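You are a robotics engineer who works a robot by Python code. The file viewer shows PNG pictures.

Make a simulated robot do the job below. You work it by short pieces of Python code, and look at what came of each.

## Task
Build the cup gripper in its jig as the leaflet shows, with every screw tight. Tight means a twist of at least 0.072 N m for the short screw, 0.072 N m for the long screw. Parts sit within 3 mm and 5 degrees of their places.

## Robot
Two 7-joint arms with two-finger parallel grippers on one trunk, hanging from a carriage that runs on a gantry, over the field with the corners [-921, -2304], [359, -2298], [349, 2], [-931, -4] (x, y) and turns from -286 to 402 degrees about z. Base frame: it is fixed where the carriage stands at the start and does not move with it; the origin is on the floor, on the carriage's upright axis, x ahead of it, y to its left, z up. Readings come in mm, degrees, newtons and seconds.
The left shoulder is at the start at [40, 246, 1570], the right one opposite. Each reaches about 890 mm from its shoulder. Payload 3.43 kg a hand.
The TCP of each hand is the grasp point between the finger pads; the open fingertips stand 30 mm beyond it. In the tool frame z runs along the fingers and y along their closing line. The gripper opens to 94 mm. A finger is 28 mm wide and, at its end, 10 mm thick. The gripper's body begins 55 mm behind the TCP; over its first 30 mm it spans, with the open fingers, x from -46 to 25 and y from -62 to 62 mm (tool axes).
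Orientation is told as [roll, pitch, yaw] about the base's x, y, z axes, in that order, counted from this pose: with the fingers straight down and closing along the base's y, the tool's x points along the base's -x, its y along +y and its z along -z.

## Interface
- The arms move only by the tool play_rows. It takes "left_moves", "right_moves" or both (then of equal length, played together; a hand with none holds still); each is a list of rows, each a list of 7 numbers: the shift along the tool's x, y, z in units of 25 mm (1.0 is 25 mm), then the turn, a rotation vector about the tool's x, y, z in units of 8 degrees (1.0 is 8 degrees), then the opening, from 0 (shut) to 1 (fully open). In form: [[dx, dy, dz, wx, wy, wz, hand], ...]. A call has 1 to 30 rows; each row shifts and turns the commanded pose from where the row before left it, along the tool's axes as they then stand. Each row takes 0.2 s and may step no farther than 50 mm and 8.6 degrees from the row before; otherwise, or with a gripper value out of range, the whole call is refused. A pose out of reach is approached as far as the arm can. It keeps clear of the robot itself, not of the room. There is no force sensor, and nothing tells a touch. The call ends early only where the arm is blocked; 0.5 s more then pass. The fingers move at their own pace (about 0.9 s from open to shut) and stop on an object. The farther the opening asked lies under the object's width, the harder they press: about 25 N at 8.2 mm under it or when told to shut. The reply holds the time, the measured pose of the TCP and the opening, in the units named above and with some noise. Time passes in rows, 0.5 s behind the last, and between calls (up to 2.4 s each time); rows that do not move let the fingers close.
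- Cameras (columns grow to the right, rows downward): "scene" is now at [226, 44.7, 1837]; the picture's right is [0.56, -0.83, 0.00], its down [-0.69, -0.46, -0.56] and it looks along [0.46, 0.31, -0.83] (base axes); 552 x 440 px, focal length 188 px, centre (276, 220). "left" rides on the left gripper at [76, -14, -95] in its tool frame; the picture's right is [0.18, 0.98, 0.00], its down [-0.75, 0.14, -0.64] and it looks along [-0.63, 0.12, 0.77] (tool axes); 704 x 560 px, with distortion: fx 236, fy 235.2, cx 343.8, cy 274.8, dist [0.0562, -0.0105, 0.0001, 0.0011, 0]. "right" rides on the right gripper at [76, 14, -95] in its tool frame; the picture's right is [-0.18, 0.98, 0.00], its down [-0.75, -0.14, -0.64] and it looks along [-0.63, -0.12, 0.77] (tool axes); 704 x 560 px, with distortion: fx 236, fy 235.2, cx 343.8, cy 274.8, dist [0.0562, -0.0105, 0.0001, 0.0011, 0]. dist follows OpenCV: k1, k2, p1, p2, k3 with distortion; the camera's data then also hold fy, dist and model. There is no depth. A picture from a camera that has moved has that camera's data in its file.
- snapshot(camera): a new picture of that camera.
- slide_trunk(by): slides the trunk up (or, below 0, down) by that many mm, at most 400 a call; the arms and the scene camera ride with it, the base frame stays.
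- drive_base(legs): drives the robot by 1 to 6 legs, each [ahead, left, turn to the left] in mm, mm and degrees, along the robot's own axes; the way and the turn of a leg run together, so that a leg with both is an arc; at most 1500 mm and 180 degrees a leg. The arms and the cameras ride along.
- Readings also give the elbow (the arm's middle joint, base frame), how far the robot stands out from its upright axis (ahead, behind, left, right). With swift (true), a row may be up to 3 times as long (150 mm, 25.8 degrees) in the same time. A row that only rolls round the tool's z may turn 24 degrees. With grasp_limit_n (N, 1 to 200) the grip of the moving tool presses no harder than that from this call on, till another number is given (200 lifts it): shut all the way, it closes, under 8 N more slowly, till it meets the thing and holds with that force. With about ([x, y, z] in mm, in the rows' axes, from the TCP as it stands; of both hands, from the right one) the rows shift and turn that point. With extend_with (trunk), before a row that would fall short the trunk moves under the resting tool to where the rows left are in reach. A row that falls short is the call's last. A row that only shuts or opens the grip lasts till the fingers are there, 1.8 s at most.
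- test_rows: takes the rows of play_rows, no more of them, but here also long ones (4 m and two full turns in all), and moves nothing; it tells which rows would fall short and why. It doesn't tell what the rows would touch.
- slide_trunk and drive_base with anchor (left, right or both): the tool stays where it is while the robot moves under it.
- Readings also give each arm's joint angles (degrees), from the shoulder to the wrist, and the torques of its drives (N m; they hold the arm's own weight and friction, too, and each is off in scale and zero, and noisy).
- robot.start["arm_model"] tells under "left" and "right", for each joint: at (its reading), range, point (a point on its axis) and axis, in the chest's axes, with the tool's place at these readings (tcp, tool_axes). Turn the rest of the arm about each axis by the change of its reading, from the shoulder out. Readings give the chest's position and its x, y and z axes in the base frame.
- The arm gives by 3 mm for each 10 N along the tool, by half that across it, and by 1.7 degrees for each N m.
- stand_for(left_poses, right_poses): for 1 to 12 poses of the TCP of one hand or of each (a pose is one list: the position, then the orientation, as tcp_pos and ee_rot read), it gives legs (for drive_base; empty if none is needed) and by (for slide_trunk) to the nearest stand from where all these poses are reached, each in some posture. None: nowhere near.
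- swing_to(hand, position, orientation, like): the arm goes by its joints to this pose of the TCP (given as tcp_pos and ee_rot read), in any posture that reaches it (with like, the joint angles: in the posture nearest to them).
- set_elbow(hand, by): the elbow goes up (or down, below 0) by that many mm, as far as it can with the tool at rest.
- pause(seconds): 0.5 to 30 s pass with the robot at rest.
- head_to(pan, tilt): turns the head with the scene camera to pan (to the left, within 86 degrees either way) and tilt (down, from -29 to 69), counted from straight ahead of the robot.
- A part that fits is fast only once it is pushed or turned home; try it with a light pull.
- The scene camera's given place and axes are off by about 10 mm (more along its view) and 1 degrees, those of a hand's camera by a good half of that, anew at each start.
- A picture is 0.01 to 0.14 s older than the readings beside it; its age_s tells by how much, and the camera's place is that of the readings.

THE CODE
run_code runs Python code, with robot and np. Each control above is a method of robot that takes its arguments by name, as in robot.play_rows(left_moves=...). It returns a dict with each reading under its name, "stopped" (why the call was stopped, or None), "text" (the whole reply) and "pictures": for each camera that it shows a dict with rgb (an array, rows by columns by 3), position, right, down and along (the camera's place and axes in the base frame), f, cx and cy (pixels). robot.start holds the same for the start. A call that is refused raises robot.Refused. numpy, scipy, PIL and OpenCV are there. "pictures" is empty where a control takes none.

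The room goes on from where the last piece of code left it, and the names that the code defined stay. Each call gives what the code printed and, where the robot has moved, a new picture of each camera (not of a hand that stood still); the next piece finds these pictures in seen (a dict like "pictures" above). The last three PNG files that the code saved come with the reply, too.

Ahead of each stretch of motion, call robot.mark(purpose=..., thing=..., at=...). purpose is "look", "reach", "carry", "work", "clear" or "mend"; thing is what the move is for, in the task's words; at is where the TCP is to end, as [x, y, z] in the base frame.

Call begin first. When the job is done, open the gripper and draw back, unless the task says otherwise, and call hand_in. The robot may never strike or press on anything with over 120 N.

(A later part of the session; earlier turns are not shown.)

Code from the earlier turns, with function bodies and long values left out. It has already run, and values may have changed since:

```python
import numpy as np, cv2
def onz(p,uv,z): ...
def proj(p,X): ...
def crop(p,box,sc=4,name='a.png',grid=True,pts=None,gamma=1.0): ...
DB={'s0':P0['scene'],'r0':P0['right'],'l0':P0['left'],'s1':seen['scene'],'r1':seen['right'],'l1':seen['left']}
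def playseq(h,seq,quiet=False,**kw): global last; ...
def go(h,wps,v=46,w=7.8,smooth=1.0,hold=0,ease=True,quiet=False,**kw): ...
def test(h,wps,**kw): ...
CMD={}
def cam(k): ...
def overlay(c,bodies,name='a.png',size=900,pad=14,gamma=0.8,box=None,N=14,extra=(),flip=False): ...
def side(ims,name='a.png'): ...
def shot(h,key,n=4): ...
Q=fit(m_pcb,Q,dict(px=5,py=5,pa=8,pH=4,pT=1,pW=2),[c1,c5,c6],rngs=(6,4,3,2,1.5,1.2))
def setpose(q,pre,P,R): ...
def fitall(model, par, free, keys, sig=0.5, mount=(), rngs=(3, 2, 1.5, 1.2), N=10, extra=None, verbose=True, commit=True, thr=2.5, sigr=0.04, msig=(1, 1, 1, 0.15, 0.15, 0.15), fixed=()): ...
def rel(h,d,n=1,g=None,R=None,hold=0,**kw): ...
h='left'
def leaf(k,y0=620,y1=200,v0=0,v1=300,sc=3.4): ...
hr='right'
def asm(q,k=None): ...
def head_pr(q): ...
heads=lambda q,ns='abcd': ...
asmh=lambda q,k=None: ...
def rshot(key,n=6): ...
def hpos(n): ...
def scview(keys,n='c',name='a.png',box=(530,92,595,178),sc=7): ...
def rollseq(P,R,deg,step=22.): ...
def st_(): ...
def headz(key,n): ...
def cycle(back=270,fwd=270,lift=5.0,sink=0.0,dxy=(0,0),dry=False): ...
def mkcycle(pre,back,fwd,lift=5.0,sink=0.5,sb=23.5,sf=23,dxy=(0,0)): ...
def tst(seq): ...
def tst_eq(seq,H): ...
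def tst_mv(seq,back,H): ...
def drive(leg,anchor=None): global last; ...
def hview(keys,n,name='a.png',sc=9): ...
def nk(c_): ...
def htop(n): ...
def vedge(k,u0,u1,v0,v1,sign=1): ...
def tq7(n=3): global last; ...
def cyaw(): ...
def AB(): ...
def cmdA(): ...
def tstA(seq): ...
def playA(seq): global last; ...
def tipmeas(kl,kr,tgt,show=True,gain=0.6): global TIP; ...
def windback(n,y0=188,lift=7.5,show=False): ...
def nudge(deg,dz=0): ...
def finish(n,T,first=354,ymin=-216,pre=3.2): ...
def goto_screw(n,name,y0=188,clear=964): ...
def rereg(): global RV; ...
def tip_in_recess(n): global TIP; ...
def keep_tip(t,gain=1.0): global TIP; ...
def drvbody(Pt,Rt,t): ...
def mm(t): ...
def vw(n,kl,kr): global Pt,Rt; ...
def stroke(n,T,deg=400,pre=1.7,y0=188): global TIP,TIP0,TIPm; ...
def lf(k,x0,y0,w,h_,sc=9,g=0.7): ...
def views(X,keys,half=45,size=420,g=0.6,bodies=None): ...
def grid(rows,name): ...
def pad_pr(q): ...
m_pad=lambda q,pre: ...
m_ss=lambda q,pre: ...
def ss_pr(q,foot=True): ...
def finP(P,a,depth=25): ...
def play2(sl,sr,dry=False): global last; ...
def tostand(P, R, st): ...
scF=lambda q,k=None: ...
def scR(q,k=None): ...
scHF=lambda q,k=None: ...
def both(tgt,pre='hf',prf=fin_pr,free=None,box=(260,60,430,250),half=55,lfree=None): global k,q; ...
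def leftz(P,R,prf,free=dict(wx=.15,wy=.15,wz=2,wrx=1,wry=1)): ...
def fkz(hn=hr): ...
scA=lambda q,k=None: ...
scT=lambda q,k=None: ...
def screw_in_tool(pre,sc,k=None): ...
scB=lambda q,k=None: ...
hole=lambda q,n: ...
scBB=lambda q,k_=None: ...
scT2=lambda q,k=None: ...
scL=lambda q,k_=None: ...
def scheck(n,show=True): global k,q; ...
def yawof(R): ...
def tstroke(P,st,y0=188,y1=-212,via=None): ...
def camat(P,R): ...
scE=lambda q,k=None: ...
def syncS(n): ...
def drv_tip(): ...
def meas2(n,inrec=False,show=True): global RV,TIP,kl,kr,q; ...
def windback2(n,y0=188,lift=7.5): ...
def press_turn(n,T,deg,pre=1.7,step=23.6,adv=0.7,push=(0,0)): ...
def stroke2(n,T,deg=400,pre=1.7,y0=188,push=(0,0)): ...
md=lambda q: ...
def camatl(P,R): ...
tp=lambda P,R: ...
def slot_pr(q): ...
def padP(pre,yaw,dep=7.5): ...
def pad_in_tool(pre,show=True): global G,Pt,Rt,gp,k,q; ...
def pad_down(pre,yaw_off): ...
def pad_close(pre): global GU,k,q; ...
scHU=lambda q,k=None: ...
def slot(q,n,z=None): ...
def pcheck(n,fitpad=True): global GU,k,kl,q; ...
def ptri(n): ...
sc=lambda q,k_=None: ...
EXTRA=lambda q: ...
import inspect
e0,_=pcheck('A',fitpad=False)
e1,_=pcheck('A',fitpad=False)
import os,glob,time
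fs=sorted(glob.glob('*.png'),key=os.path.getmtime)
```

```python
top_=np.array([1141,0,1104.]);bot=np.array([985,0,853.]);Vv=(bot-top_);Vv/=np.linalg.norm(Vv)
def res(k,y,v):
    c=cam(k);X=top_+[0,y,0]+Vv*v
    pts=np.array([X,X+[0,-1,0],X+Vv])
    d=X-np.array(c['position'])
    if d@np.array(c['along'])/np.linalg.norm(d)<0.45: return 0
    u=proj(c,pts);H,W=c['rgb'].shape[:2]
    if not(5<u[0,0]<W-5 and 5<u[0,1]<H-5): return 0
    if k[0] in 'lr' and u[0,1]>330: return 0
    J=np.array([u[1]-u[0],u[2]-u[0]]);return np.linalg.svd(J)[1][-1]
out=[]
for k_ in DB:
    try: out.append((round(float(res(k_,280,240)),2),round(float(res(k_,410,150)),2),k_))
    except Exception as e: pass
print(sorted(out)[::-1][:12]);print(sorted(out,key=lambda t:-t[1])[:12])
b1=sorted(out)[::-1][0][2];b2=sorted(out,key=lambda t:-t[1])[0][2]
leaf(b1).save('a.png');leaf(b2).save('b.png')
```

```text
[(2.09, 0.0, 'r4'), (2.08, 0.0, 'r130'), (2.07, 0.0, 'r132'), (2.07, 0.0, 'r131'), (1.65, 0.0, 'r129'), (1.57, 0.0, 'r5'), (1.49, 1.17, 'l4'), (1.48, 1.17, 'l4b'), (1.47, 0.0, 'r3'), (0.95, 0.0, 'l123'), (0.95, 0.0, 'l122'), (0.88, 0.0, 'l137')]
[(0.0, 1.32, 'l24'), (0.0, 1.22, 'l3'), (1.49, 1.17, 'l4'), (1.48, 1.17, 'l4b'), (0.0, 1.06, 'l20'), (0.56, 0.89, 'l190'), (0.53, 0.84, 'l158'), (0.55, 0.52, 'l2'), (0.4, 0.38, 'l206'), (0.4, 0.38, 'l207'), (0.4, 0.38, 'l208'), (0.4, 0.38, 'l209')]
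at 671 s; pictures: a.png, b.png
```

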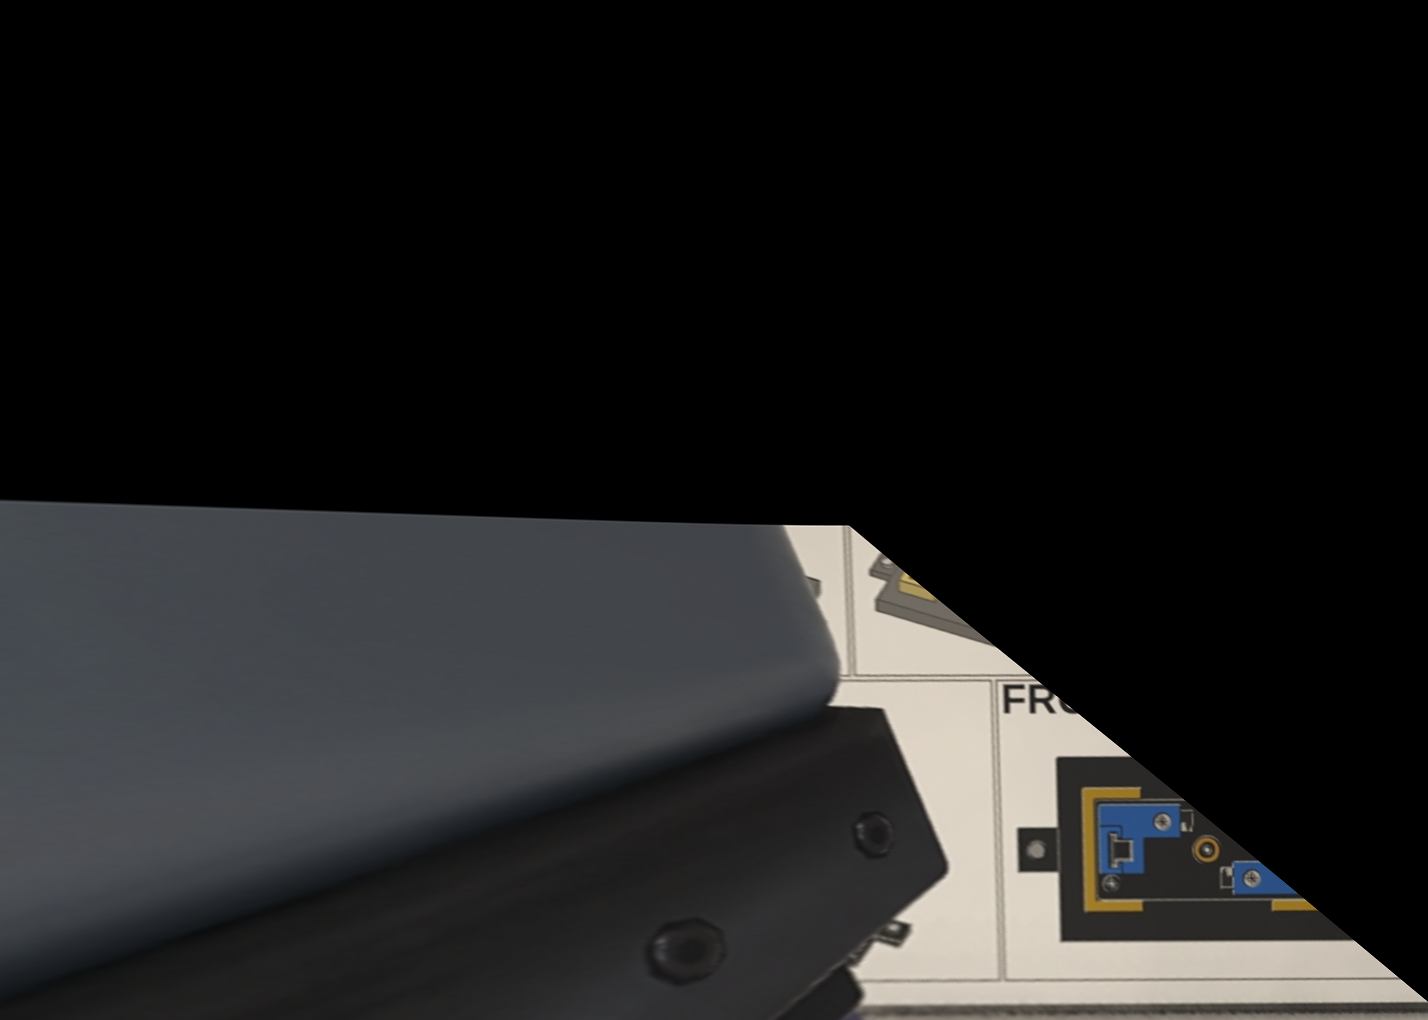

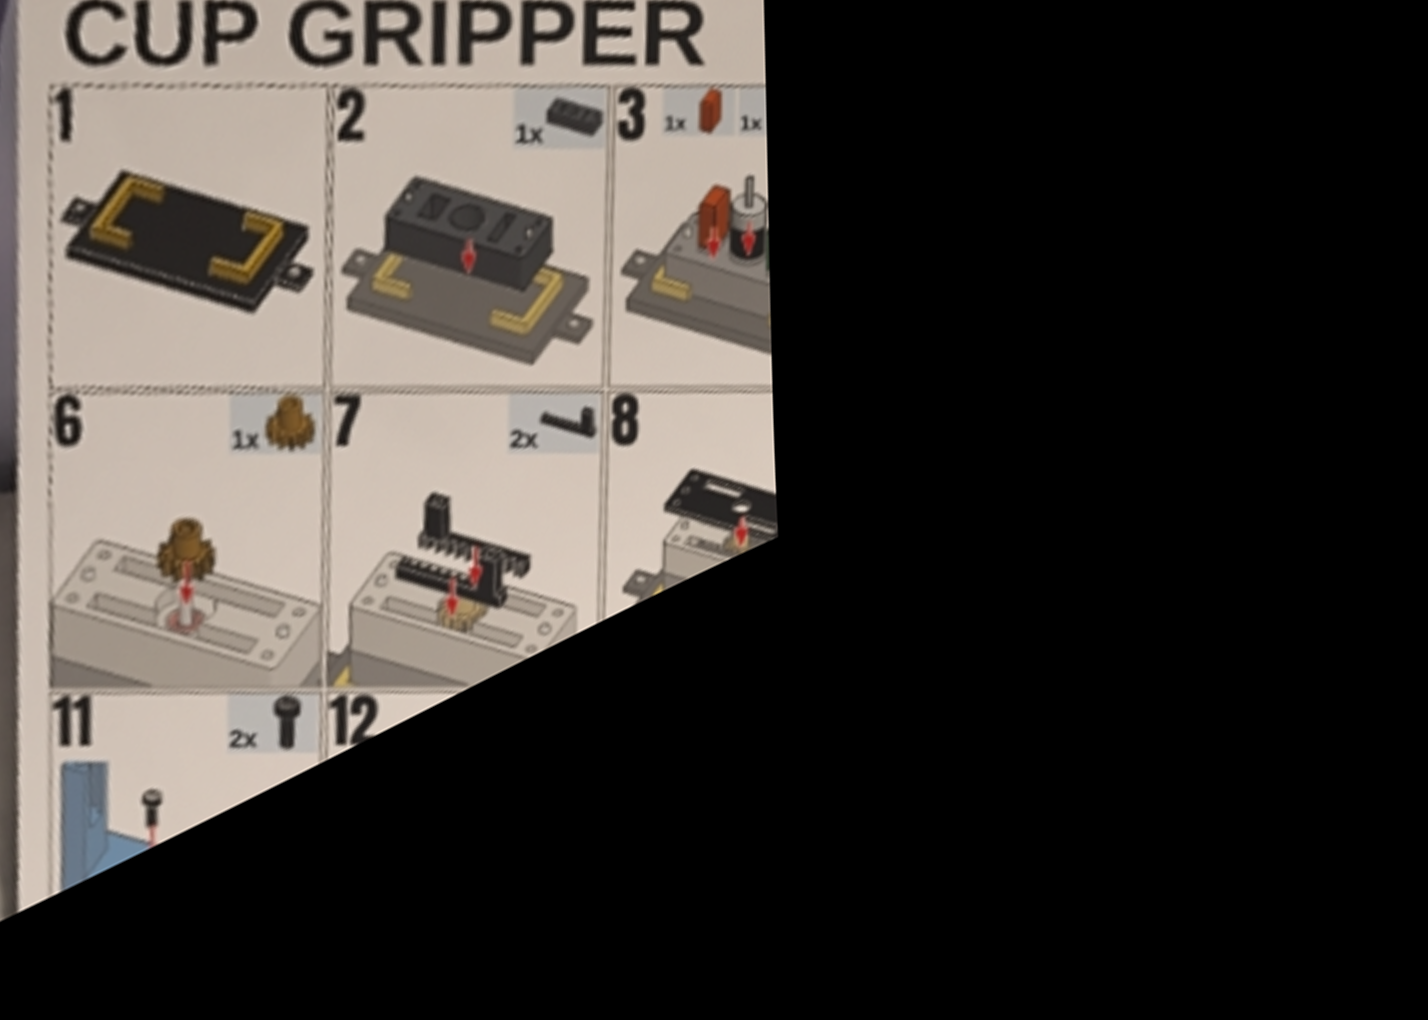

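```python
leaf('l4b').save('a.png');leaf('l4b',y0=560,y1=290,v0=195,v1=300,sc=5.5).save('b.png');leaf('l3',y0=560,y1=290,v0=195,v1=300,sc=5.5).save('c.png')
```

```text
at 671 s; pictures: a.png, b.png, c.png
```

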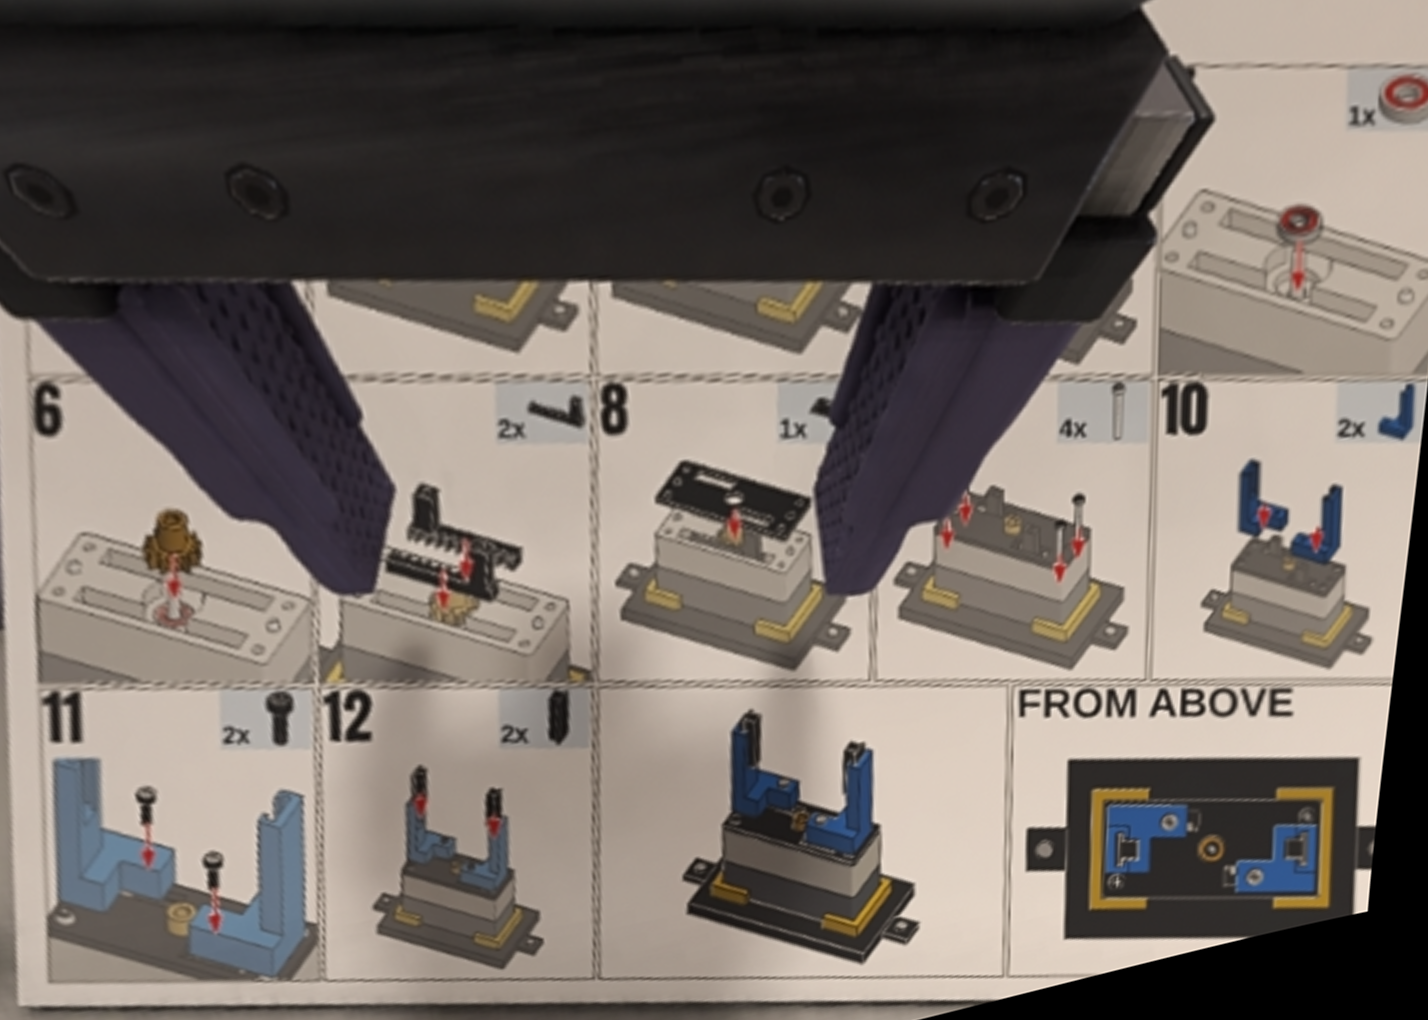

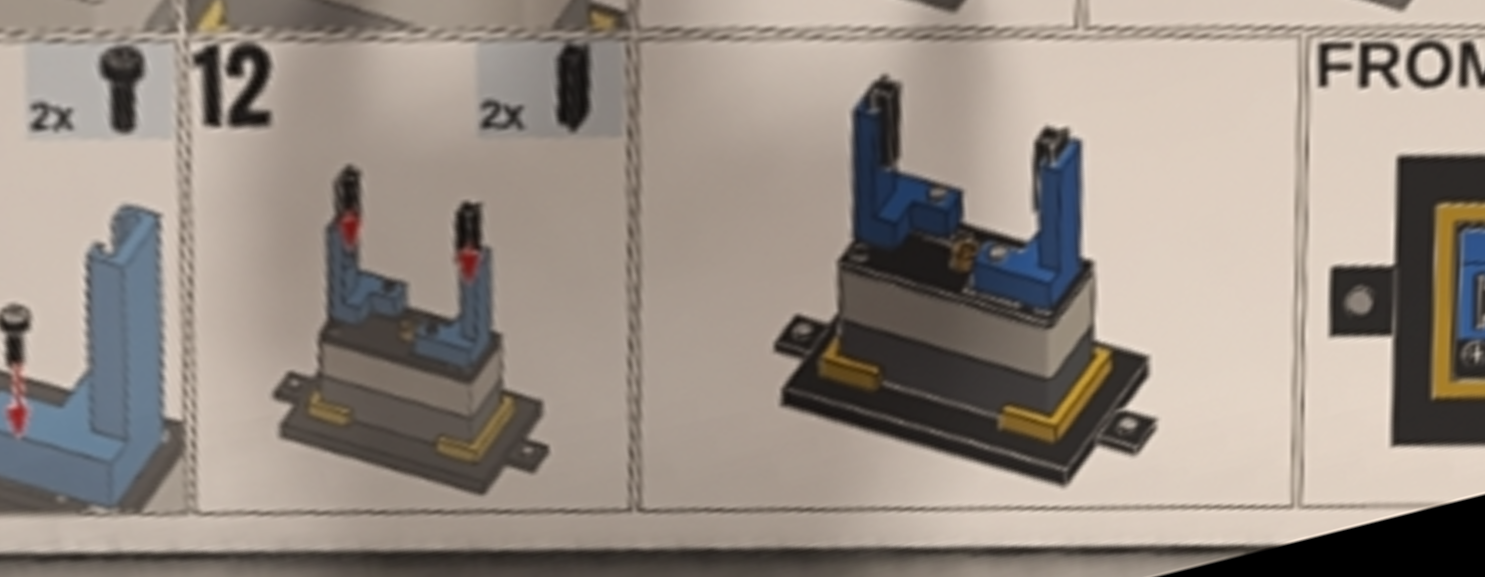

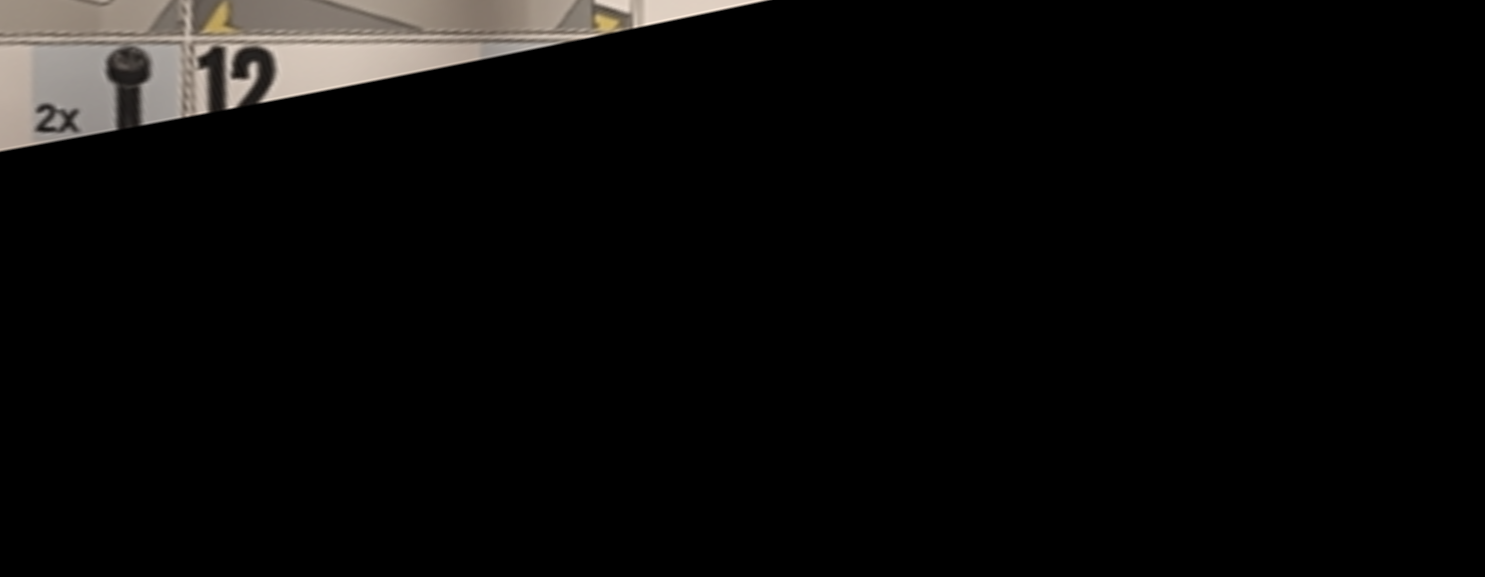

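```python
robot.mark(purpose='carry',thing='second pad',at=[647,336,1056])
rel(hr,[0,0,-5.2],n=2,hold=2)
e2,_=pcheck('A',fitpad=False)
P0,Rc0,g0=CMD[hr]
wps=[(P0,Rc0,30),(P0+[0,0,40],Rc0,30),(np.array([715,255,1140.]),Rc0,60)]
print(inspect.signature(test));print(test(hr,wps))
```

```text
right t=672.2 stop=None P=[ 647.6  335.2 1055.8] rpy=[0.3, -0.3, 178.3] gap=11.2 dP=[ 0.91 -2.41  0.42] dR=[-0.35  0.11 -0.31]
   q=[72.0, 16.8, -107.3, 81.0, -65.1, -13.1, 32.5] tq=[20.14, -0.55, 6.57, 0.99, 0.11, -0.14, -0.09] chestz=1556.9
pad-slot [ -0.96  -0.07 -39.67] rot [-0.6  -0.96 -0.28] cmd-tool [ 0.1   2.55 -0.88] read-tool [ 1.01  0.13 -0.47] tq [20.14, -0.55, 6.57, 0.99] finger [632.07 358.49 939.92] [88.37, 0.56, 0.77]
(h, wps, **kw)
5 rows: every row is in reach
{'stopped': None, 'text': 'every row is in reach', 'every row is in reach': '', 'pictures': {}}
at 672 s; pictures: scene, right, a.png
```

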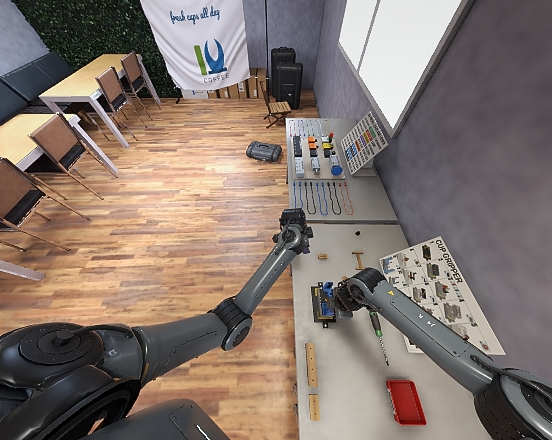

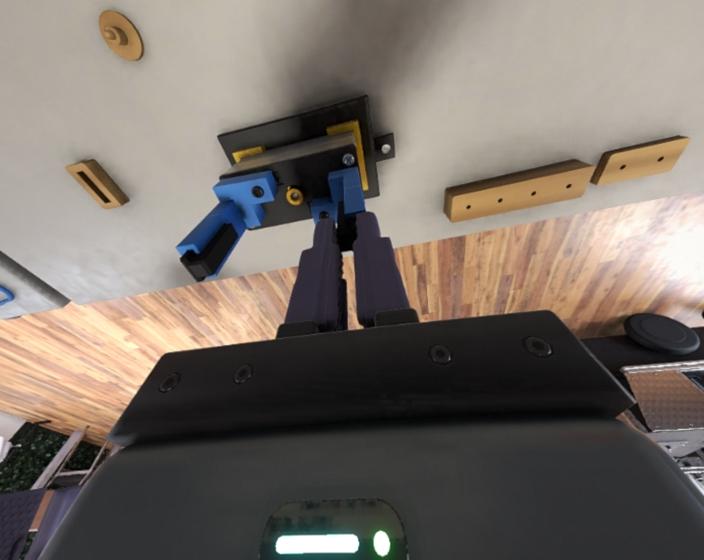

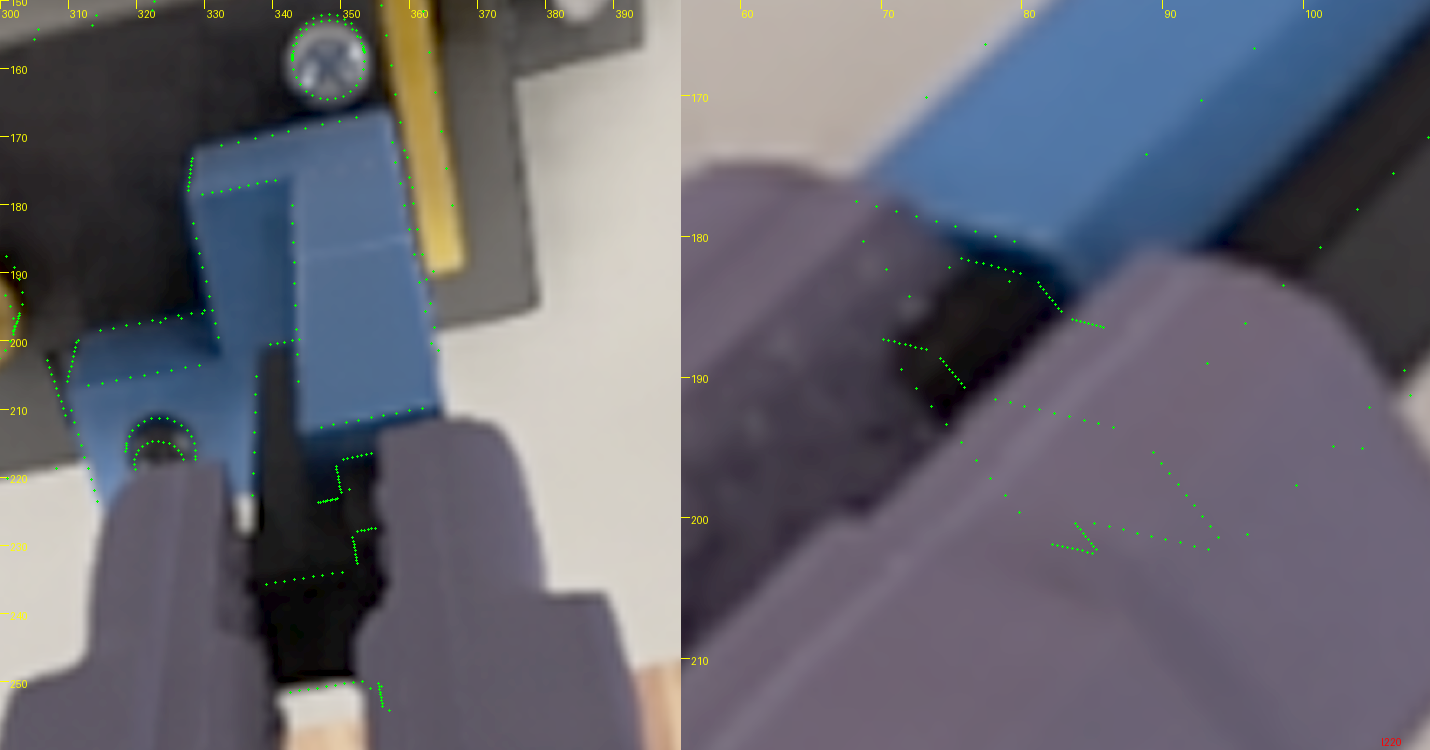

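```python
P0,Rc0,g0=CMD[hr]
Pend=np.array([705,270,1130.])
robot.mark(purpose='clear',thing='second pad',at=Pend.tolist())
playseq(hr,[(P0,Rc0,g0),(P0,Rc0,30)])
go(hr,[(P0+[0,0,40],Rc0,30),(Pend,Rc0,60)])
```

```text
right t=673.1 stop=None P=[ 646.7  336.5 1055. ] rpy=[0.4, -0.3, 178.2] gap=30.2 dP=[ 0.01 -1.11 -0.38] dR=[-0.45  0.11 -0.41]
   q=[71.9, 16.8, -107.4, 80.8, -65.0, -13.1, 32.4] tq=[21.0, -1.04, 7.25, 1.16, 0.06, -0.07, -0.08] chestz=1556.8
right t=674.4 stop=None P=[ 703.6  266.7 1129. ] rpy=[0.2, -0.2, 178.4] gap=60.3 dP=[-1.4 -3.3 -1. ] dR=[-0.26  0.01 -0.21]
   q=[78.6, 34.4, -105.1, 102.2, -70.9, -13.3, 35.5] tq=[19.04, 0.5, 7.49, 0.82, 0.0, -0.03, -0.11] chestz=1559.8
at 674 s; pictures: scene, right
```

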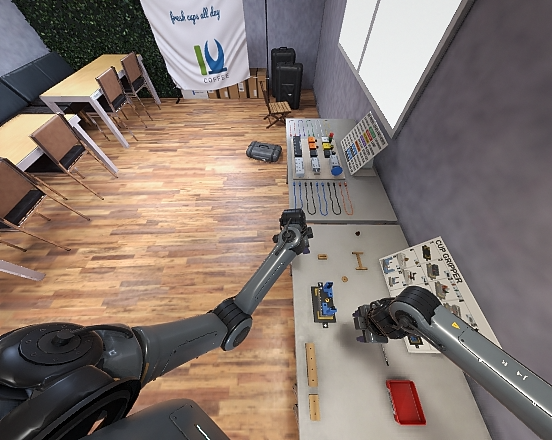

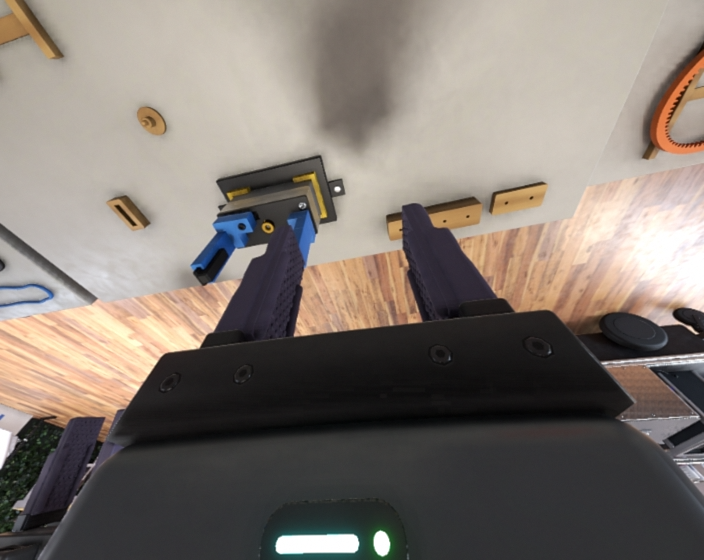

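```python
k=nk('r');shot(hr,k,8);kl=nk('l');shot(h,kl,8)
print({k_:round(float(v),2) for k_,v in Q.items() if k_.startswith(('UB','UA','FA','FB','SA','SB'))})
S,RS=slot(Q,'A');Q.update(setpose({},'UA',S+[0,0,-39.7],RS))
scF_=lambda q,k_=None:asmh(q)+EXTRA(q)+m_pad(q,'UA')
fr={f'F{m}{c_}':s_ for m in 'AB' for c_,s_ in dict(x=.6,y=.6,a=1,rx=.6,ry=.6).items()}
fr.update(UAz=2,UBz=2,UAx=.5,UAy=.5,UBx=.5,UBy=.5)
q=fitall(scF_,Q,fr,[k,kl],sig=0.8,sigr=0.1,rngs=(6,4,3,2,1.5,1.2),verbose=0)
print({k_:round(float(q[k_]),2) for k_ in fr})
side([overlay(cam(kl),scF_(q),None,size=750,box=(10,90,190,230),gamma=0.6),overlay(cam(k),scF_(q),None,size=750,box=(180,145,360,295),gamma=0.6)],'a.png')
crop(cam(kl),(0,60,220,240),sc=6,name='b.png',grid=False,gamma=0.6)
s=robot.snapshot(camera='scene')['pictures']['scene']
crop(s,(280,215,460,440),sc=5,name='c.png',grid=False,gamma=0.8)
```

```text
{'FBx': 663.17, 'FBy': 404.03, 'FBz': 939.96, 'FBa': -91.84, 'FBrx': -0.12, 'FBry': -0.29, 'FAx': 632.07, 'FAy': 358.49, 'FAz': 939.92, 'FAa': 88.37, 'FArx': 0.56, 'FAry': 0.77, 'SAx': 631.6, 'SAy': 358.51, 'SAz': 958.04, 'SBx': 663.19, 'SBy': 404.32, 'SBz': 957.95, 'UBx': 648.32, 'UBy': 433.12, 'UBz': 985.78, 'UBa': -91.83, 'UBrx': 0.0, 'UBry': 0.0}
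{'FAx': 631.8, 'FAy': 358.67, 'FAa': 88.5, 'FArx': 0.08, 'FAry': 0.06, 'FBx': 663.21, 'FBy': 404.05, 'FBa': -91.9, 'FBrx': -0.05, 'FBry': -0.21, 'UAz': 984.83, 'UBz': 985.67, 'UAx': 647.6, 'UAy': 328.61, 'UBx': 648.37, 'UBy': 433.18}
at 674 s; pictures: a.png, b.png, c.png
```

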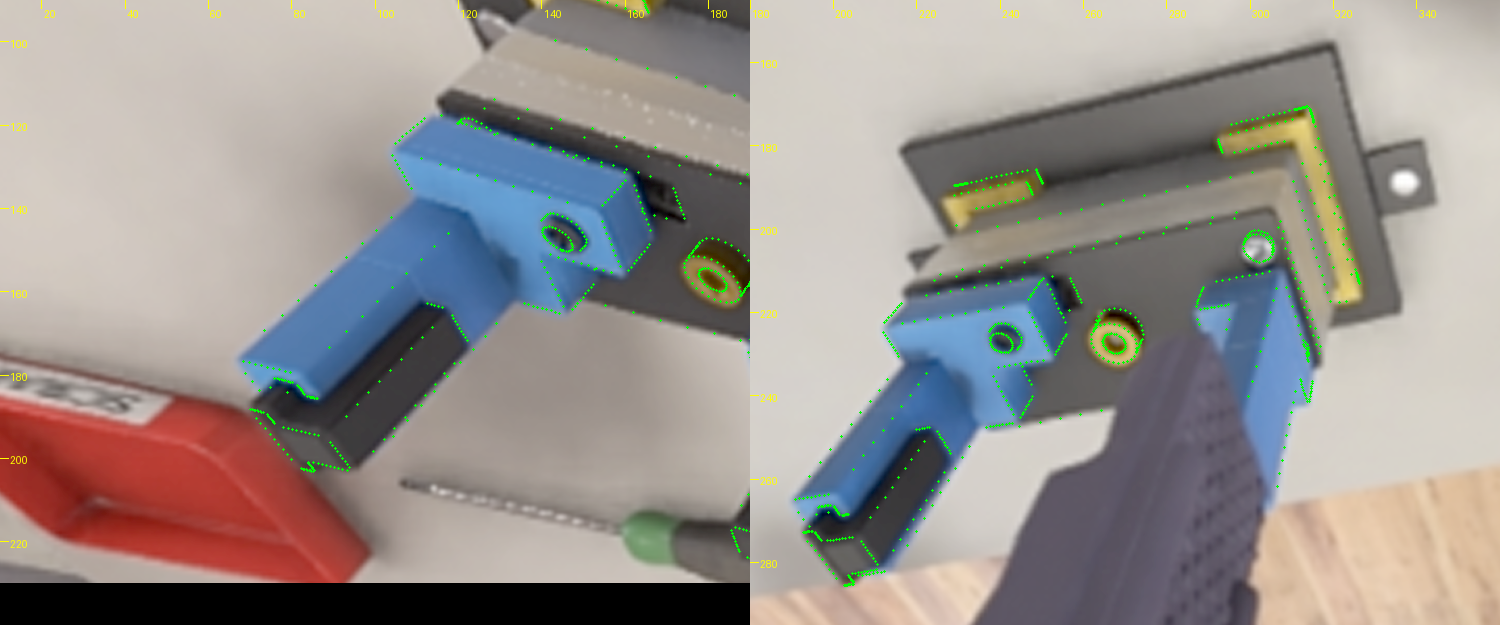

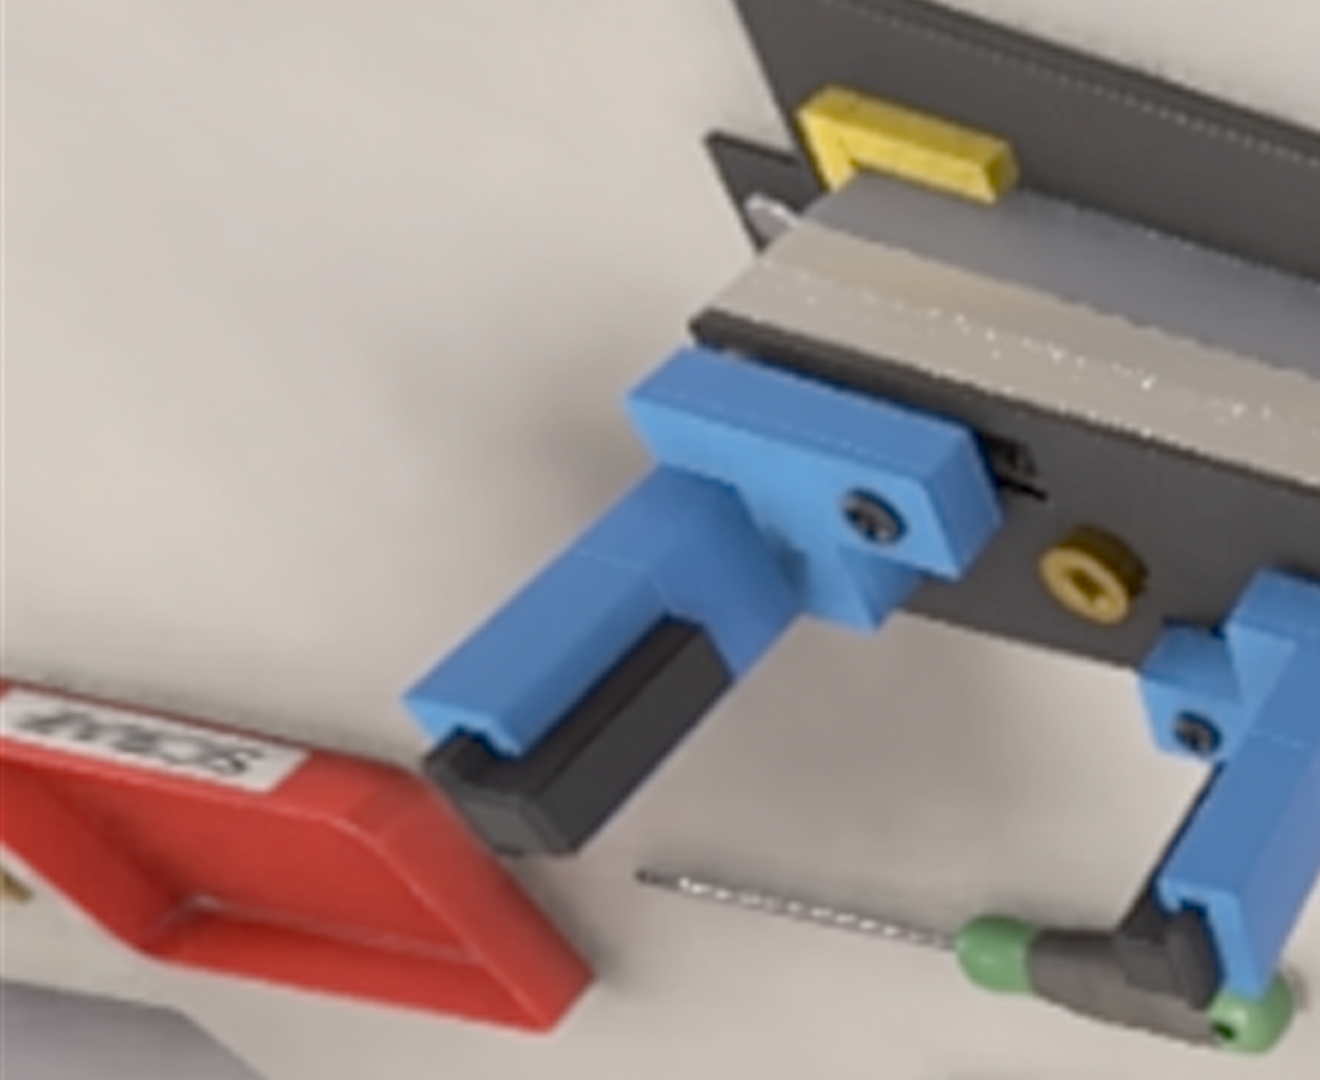

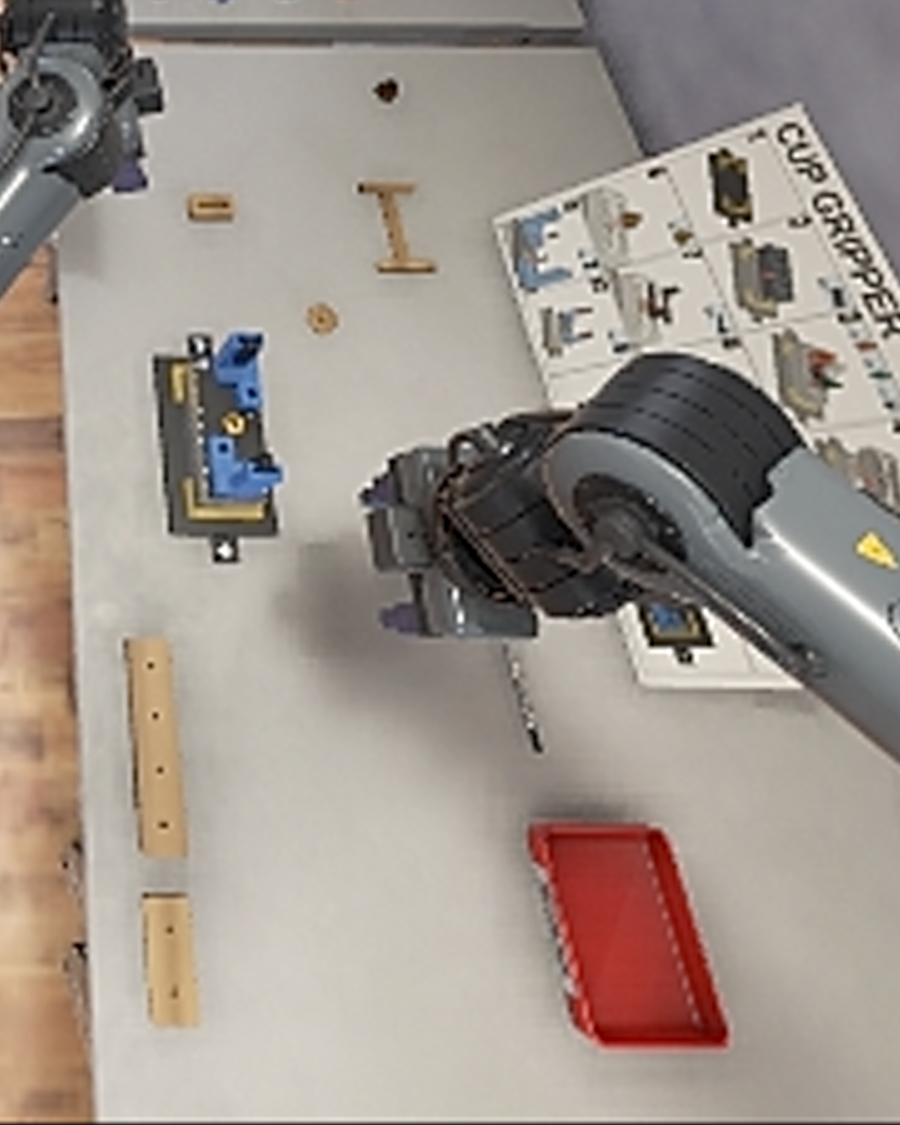

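```python
px=np.array([280+387/5,215+90/5]);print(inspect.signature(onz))
X=onz(s,px,858);print(X)
X=np.array(X).ravel()
out=[]
for k_ in DB:
    try:
        c=cam(k_);d=X-np.array(c['position'])
        if d@np.array(c['along'])/np.linalg.norm(d)<0.55: continue
        u=proj(c,X[None])[0];H,W=c['rgb'].shape[:2]
        if 20<u[0]<W-20 and 20<u[1]<(300 if k_[0] in 'lr' else H-20): out.append((round(float(np.linalg.norm(d))),k_))
    except Exception as e: pass
print(sorted(out)[:15],[o for o in out if o[1] in('s0','s1','l0','l1','l2','l3')])
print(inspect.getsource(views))
ks=[o[1] for o in sorted(out)[:4]]
side(views(X,ks,half=45,size=370,bodies=lambda k_:[],g=0.6),'a.png')
side(views(X,['s0','s1'],half=160,size=600,bodies=lambda k_:[],g=0.8),'b.png')
```

```text
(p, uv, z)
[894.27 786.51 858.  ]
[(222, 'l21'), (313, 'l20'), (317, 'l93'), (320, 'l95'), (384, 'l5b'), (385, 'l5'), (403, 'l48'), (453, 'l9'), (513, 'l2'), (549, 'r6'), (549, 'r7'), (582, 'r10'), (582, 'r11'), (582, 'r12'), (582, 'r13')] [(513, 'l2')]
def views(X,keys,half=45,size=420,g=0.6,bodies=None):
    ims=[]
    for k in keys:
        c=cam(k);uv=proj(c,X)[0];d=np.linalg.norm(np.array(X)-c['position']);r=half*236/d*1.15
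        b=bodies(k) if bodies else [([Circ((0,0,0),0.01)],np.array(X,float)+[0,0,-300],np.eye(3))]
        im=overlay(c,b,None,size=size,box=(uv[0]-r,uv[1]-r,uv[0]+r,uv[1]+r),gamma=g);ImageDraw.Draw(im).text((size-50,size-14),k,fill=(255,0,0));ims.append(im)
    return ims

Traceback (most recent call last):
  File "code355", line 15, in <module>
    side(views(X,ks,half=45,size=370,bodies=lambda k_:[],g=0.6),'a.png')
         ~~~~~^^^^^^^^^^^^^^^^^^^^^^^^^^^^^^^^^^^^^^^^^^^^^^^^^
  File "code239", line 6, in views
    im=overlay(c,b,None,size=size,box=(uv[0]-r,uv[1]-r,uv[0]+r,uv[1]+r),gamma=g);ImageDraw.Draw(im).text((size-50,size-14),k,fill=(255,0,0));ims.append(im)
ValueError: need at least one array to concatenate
at 674 s; pictures: none, as the robot has not moved
```

```python
side(views(X,['l2','l5','l21','l93'],half=60,size=370,g=0.6),'a.png')
```

```text
at 674 s; pictures: a.png
```

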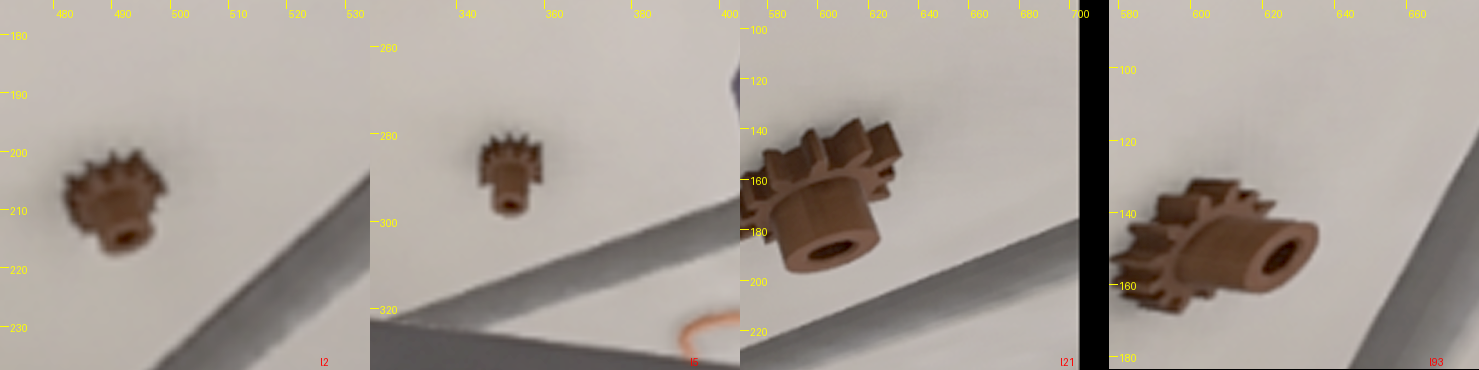

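Request:
hand_in()

```text
Handed in.
```

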